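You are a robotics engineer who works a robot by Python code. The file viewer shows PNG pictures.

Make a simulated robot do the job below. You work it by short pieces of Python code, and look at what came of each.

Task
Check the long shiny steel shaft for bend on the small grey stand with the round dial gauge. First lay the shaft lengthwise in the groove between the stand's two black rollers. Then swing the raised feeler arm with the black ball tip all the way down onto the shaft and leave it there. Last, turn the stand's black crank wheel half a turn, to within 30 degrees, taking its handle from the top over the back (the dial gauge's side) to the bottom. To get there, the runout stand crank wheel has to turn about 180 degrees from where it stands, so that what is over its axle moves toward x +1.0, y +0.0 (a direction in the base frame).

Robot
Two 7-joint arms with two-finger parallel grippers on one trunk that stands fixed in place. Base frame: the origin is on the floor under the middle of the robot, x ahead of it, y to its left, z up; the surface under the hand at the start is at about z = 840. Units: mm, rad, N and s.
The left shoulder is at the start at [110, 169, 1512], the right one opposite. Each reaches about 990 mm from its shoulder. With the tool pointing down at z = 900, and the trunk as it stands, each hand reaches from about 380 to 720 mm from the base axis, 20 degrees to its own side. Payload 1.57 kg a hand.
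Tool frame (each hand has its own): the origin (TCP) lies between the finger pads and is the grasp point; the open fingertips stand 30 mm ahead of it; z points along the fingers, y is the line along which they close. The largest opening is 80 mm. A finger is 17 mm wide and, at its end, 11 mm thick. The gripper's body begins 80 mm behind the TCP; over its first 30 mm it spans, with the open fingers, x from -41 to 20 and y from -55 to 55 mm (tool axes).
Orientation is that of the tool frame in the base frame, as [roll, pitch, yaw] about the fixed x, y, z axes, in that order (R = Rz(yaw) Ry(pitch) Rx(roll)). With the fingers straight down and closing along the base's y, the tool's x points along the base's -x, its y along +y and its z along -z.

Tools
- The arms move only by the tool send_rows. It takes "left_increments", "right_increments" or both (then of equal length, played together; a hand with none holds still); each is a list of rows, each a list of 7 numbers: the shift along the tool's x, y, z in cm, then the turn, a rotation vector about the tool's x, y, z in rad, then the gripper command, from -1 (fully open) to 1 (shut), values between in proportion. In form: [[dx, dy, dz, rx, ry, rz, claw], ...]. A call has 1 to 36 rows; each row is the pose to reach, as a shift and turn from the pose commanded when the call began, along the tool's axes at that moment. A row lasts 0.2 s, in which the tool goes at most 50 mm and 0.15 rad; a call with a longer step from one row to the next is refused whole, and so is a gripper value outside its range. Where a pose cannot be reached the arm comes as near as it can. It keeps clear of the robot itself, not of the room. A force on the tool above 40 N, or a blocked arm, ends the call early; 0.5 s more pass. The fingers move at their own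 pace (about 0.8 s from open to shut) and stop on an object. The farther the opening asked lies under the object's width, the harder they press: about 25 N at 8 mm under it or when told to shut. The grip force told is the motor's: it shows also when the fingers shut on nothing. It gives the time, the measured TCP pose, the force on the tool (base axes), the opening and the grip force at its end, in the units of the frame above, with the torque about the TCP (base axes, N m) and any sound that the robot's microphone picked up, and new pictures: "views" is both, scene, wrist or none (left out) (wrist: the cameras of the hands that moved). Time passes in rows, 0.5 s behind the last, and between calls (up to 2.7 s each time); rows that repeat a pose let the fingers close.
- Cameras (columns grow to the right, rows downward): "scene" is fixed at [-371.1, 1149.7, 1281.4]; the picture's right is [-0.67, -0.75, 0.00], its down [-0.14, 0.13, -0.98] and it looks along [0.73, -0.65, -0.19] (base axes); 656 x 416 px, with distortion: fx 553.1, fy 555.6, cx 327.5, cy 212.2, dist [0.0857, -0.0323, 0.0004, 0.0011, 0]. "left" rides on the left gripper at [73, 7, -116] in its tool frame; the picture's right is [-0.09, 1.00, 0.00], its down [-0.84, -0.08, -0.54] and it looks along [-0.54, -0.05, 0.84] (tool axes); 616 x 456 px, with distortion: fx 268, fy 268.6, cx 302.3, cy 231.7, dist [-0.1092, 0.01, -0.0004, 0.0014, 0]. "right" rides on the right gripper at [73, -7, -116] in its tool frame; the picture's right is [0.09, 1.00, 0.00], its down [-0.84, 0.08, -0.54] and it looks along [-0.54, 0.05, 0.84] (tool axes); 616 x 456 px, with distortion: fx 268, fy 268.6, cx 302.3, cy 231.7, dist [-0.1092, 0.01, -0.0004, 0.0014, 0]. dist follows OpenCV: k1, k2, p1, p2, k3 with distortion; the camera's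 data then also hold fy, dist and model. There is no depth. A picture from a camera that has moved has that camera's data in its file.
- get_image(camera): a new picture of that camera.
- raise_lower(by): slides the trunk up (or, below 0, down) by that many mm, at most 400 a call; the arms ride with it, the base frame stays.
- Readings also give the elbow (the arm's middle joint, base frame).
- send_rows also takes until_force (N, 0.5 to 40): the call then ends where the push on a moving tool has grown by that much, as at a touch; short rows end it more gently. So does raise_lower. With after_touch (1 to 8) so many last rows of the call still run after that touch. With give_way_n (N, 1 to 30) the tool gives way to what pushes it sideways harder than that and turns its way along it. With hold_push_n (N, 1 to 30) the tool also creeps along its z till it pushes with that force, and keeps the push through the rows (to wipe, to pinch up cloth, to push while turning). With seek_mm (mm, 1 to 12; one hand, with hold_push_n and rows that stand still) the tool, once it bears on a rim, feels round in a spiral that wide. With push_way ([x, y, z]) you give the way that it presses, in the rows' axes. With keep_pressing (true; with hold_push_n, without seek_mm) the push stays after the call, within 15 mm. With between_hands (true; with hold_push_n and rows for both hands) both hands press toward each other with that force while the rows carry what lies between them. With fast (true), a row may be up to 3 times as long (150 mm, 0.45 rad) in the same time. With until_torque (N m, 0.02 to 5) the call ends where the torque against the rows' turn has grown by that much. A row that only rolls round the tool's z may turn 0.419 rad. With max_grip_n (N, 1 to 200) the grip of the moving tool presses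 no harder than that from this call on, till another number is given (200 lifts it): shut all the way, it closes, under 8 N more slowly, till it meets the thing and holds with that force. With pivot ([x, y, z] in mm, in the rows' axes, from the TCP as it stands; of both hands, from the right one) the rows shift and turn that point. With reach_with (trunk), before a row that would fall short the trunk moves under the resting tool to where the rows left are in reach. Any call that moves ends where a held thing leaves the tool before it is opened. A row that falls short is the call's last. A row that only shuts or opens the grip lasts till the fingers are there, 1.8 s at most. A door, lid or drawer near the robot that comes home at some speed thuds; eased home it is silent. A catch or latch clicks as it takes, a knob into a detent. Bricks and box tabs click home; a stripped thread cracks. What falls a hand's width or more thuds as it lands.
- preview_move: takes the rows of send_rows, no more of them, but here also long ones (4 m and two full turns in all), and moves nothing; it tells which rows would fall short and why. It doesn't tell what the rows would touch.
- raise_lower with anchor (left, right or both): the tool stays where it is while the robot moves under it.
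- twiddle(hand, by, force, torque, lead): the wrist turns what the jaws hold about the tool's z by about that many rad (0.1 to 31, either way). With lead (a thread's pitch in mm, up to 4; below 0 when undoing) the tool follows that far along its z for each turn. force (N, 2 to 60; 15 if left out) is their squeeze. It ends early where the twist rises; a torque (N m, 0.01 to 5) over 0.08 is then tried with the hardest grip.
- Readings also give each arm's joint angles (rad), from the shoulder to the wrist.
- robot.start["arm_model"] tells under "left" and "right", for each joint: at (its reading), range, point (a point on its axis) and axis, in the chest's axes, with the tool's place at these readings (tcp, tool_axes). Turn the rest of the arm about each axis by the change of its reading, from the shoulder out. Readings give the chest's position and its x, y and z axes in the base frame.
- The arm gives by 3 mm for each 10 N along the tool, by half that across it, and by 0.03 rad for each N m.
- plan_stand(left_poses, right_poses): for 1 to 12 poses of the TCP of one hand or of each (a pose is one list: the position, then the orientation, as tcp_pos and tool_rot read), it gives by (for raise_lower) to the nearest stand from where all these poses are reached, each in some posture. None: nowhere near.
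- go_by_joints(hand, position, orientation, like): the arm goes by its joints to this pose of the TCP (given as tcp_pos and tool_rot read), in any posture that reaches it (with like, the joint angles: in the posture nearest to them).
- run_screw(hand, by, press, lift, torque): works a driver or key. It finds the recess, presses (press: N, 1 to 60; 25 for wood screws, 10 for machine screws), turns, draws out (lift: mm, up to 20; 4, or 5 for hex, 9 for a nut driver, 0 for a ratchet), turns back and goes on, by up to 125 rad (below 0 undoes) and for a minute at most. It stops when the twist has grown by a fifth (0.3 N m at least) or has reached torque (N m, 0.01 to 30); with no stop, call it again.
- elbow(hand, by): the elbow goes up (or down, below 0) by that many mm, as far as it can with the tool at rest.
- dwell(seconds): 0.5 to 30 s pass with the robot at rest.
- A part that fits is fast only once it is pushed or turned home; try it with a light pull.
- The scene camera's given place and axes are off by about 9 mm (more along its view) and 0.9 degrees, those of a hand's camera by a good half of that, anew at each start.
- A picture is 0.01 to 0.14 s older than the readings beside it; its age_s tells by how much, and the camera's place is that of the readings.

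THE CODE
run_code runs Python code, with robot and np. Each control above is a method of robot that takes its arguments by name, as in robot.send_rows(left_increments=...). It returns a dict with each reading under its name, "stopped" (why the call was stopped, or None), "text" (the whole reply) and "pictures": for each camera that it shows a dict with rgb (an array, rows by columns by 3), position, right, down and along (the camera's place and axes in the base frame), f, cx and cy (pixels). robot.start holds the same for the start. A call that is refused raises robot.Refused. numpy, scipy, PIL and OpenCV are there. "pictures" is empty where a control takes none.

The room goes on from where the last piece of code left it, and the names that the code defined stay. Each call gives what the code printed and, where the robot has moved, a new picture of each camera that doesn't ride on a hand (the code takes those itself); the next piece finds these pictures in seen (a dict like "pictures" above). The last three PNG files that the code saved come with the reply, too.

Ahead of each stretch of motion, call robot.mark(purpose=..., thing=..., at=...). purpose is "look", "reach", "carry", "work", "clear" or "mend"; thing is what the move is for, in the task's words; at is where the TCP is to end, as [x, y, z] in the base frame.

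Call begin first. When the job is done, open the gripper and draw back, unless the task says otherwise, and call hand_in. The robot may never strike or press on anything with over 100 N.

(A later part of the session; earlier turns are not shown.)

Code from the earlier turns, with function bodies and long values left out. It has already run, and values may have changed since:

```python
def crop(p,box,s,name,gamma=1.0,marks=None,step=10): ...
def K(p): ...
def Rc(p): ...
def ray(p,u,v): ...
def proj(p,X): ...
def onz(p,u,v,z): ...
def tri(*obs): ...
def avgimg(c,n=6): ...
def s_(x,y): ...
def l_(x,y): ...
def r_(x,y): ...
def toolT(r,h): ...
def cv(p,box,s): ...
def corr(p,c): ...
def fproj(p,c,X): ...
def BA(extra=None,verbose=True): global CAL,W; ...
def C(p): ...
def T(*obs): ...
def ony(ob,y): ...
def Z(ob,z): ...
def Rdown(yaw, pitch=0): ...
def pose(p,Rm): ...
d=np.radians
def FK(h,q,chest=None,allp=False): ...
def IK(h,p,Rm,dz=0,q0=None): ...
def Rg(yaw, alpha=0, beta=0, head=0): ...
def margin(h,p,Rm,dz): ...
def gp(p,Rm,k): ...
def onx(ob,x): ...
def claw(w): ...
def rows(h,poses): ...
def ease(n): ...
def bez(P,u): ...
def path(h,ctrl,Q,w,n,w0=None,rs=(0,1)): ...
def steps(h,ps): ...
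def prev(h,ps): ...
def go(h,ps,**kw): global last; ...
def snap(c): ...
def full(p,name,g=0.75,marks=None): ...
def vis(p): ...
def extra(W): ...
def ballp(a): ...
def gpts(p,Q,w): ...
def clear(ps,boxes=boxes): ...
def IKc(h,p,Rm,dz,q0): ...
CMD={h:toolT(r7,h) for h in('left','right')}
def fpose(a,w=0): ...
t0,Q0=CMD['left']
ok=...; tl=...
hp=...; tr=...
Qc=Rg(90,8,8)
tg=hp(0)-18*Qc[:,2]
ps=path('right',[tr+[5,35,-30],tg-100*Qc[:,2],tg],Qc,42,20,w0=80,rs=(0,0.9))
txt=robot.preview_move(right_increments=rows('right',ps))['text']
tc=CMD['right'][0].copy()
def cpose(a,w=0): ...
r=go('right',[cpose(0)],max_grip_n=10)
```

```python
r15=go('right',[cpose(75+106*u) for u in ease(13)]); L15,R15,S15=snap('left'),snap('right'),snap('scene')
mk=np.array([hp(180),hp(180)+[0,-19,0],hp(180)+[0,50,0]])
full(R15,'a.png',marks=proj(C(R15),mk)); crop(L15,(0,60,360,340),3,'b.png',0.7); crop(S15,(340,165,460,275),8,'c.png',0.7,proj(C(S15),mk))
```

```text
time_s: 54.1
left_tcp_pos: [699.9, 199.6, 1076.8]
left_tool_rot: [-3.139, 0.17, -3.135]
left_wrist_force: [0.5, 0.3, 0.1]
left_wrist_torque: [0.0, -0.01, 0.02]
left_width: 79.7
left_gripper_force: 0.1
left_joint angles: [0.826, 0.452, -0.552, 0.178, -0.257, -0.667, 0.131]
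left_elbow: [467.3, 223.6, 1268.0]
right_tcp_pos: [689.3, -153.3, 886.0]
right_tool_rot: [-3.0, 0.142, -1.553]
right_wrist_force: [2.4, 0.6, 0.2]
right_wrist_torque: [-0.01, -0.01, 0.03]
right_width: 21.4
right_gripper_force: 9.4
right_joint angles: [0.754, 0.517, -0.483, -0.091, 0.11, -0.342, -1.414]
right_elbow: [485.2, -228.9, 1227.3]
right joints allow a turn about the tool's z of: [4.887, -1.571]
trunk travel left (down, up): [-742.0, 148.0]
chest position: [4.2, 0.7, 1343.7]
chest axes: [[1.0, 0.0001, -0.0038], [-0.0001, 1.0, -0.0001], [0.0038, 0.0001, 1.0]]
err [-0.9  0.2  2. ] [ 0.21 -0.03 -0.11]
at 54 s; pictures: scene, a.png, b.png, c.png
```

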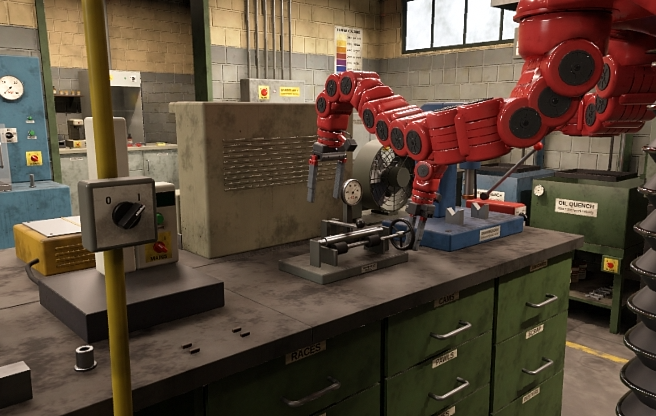

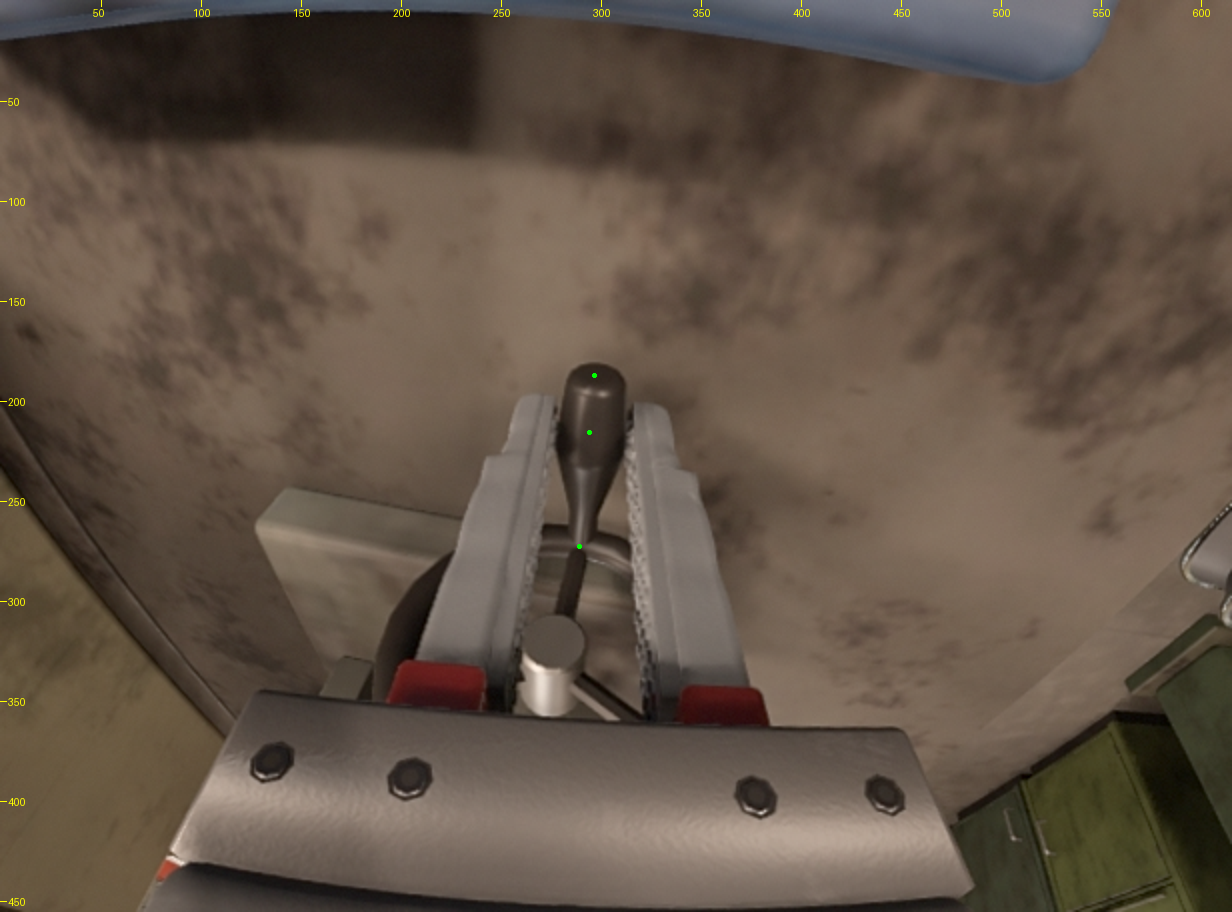

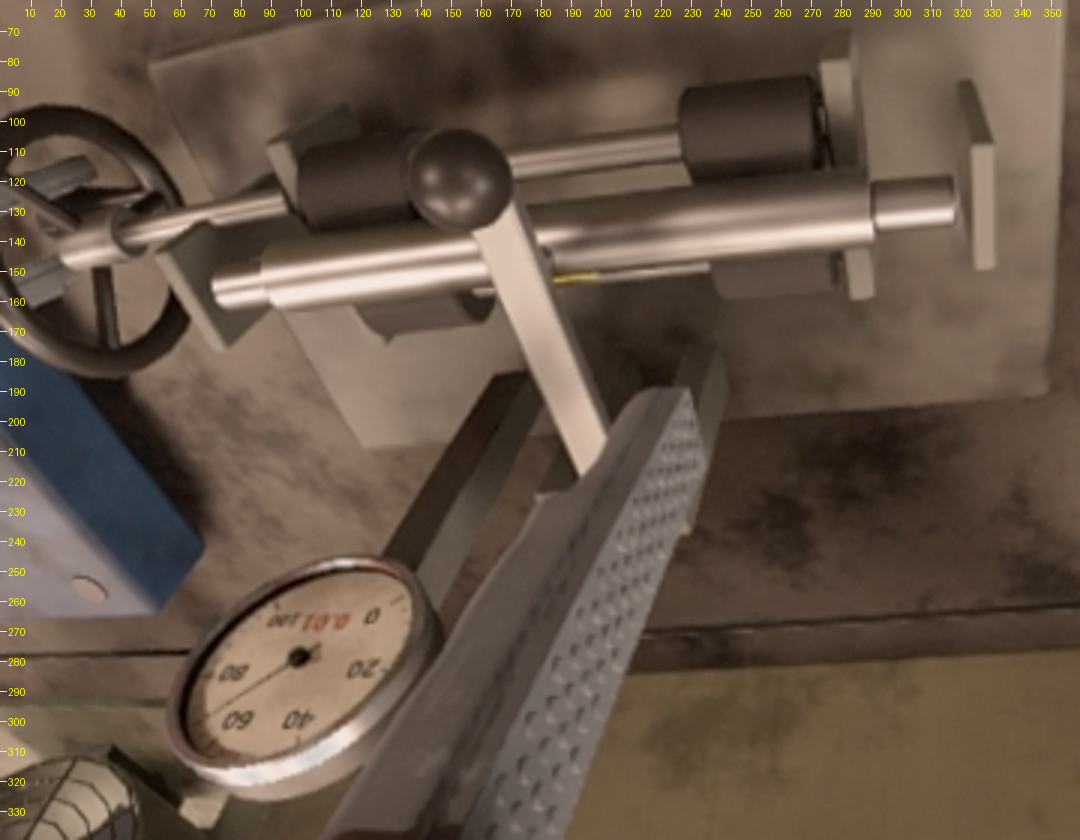

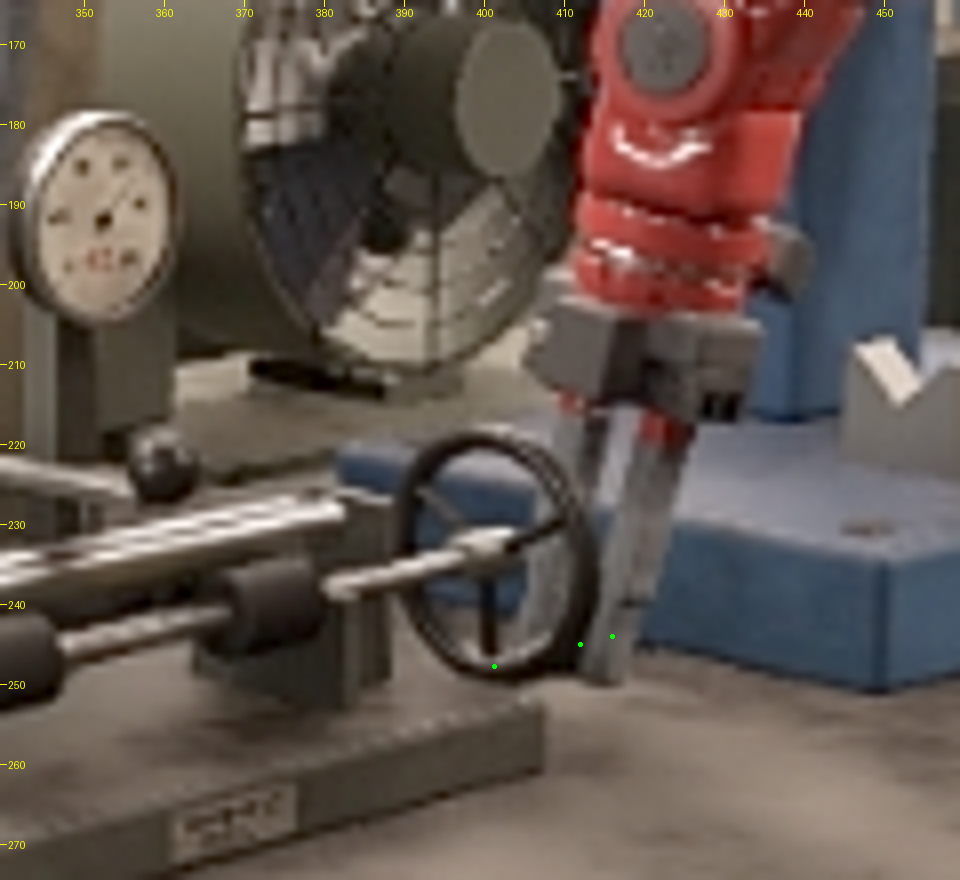

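```python
t0=CMD['right'][0]; te=t0+[-8,-25,170]
ps=[(t0,Qc,38)]+path('right',[t0-60*Qc[:,2],te],Qc,80,10,w0=38)
txt=robot.preview_move(right_increments=rows('right',ps))['text']; print(txt,steps('right',ps))
if 'every row' in txt:
    robot.mark(purpose='clear',thing="the stand's black crank wheel",at=te.round().tolist())
    r16=go('right',ps); L16,R16,S16=snap('left'),snap('right'),snap('scene')
    mk=np.array([hp(a)+[0,-19,0] for a in(150,180,210)])
    crop(R16,(200,100,420,360),4,'a.png',0.7,proj(C(R16),mk)); crop(L16,(0,60,360,340),3,'b.png',0.7); crop(S16,(270,165,430,295),8,'c.png',0.7,proj(C(S16),mk))
```

```text
every row is in reach (np.float64(26.6), 0.0)
time_s: 57.0
left_tcp_pos: [699.7, 199.1, 1077.0]
left_tool_rot: [-3.138, 0.17, -3.136]
left_wrist_force: [-0.1, 0.3, 0.3]
left_wrist_torque: [-0.01, -0.02, 0.02]
left_width: 79.7
left_gripper_force: 0.0
left_joint angles: [0.819, 0.45, -0.55, 0.182, -0.26, -0.668, 0.126]
left_elbow: [468.2, 223.9, 1267.7]
right_tcp_pos: [681.9, -178.4, 1054.9]
right_tool_rot: [-2.996, 0.138, -1.552]
right_wrist_force: [-0.6, 0.0, 0.0]
right_wrist_torque: [-0.02, 0.01, 0.0]
right_width: 78.3
right_gripper_force: 0.1
right_joint angles: [1.054, 0.529, -0.637, 0.073, 0.12, -0.565, -1.335]
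right_elbow: [452.1, -262.9, 1290.9]
right joints allow a turn about the tool's z of: [4.363, -1.571]
trunk travel left (down, up): [-742.0, 148.0]
chest position: [3.8, 0.6, 1343.2]
chest axes: [[1.0, -0.0001, -0.0033], [0.0001, 1.0, 0.0001], [0.0033, -0.0001, 1.0]]
err [-0.3  0.1  0.9] [-0.01 -0.26 -0.08]
at 57 s; pictures: scene, a.png, b.png, c.png
```

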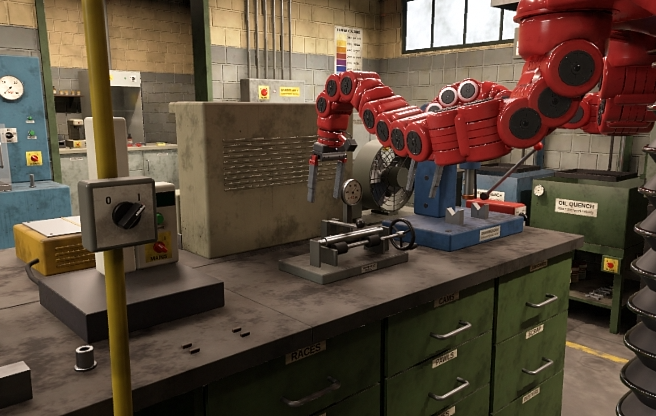

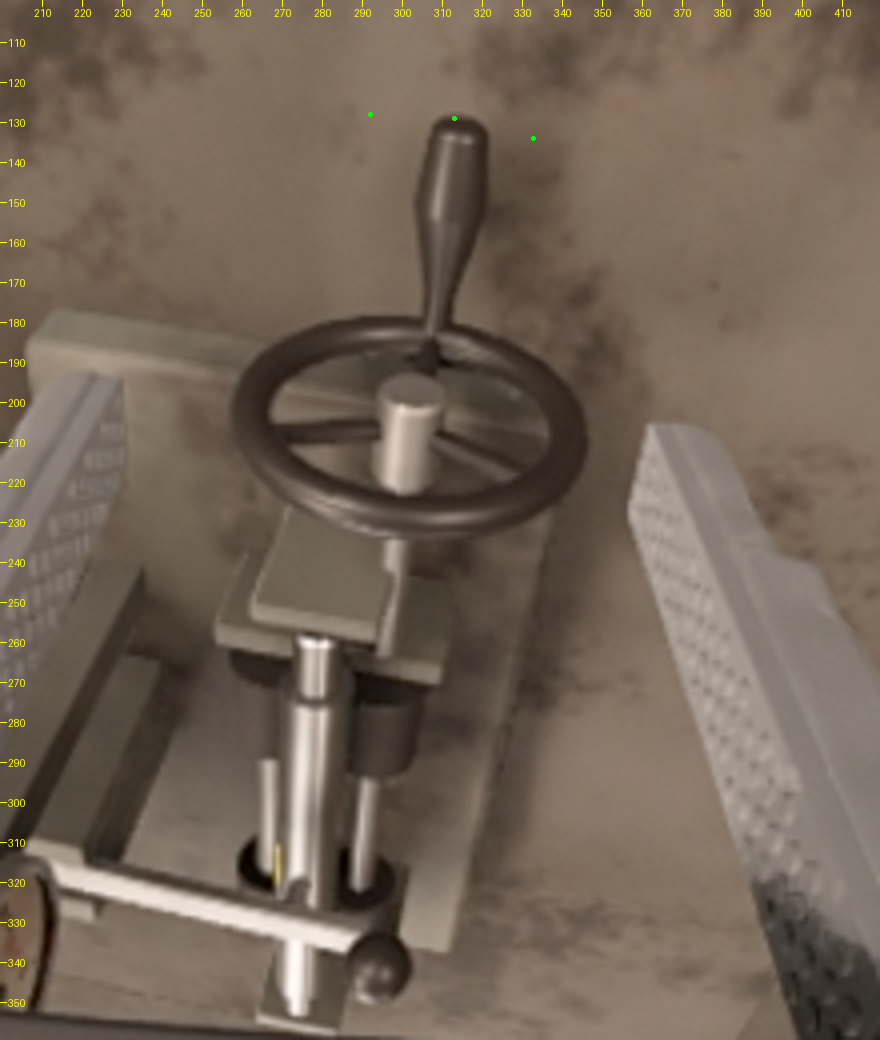

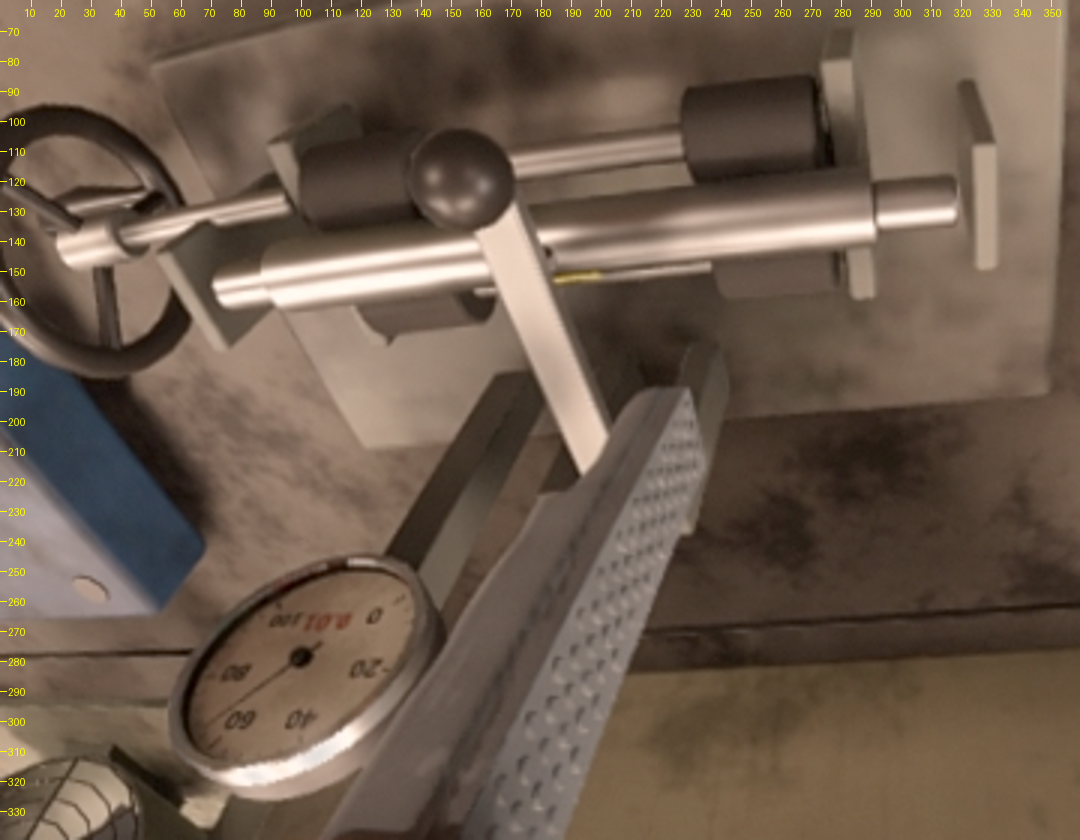

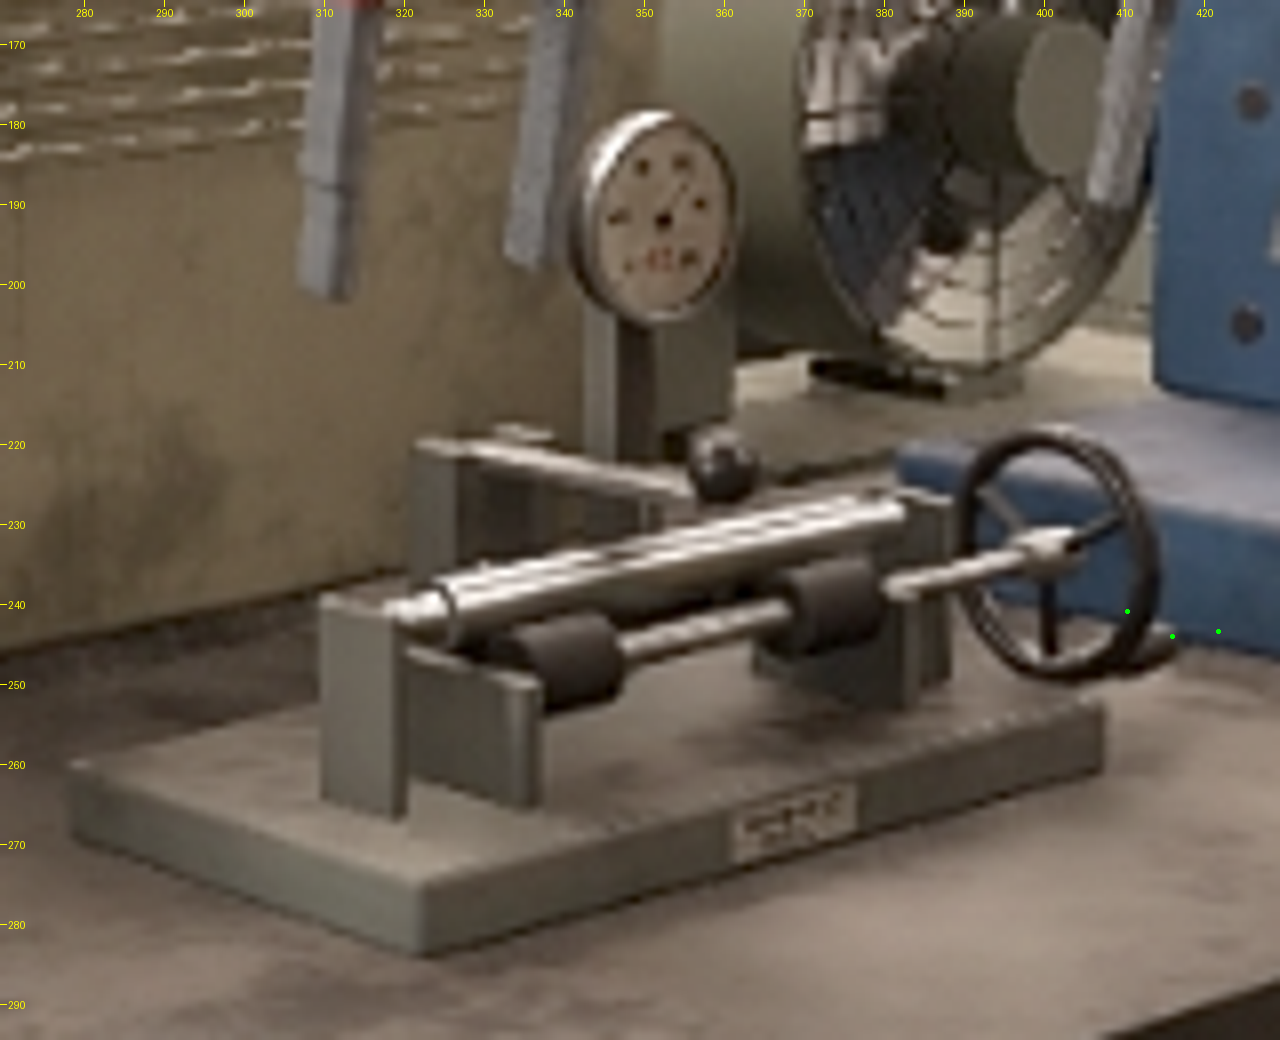

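Request:
hand_in()

```text
Handed in.
```

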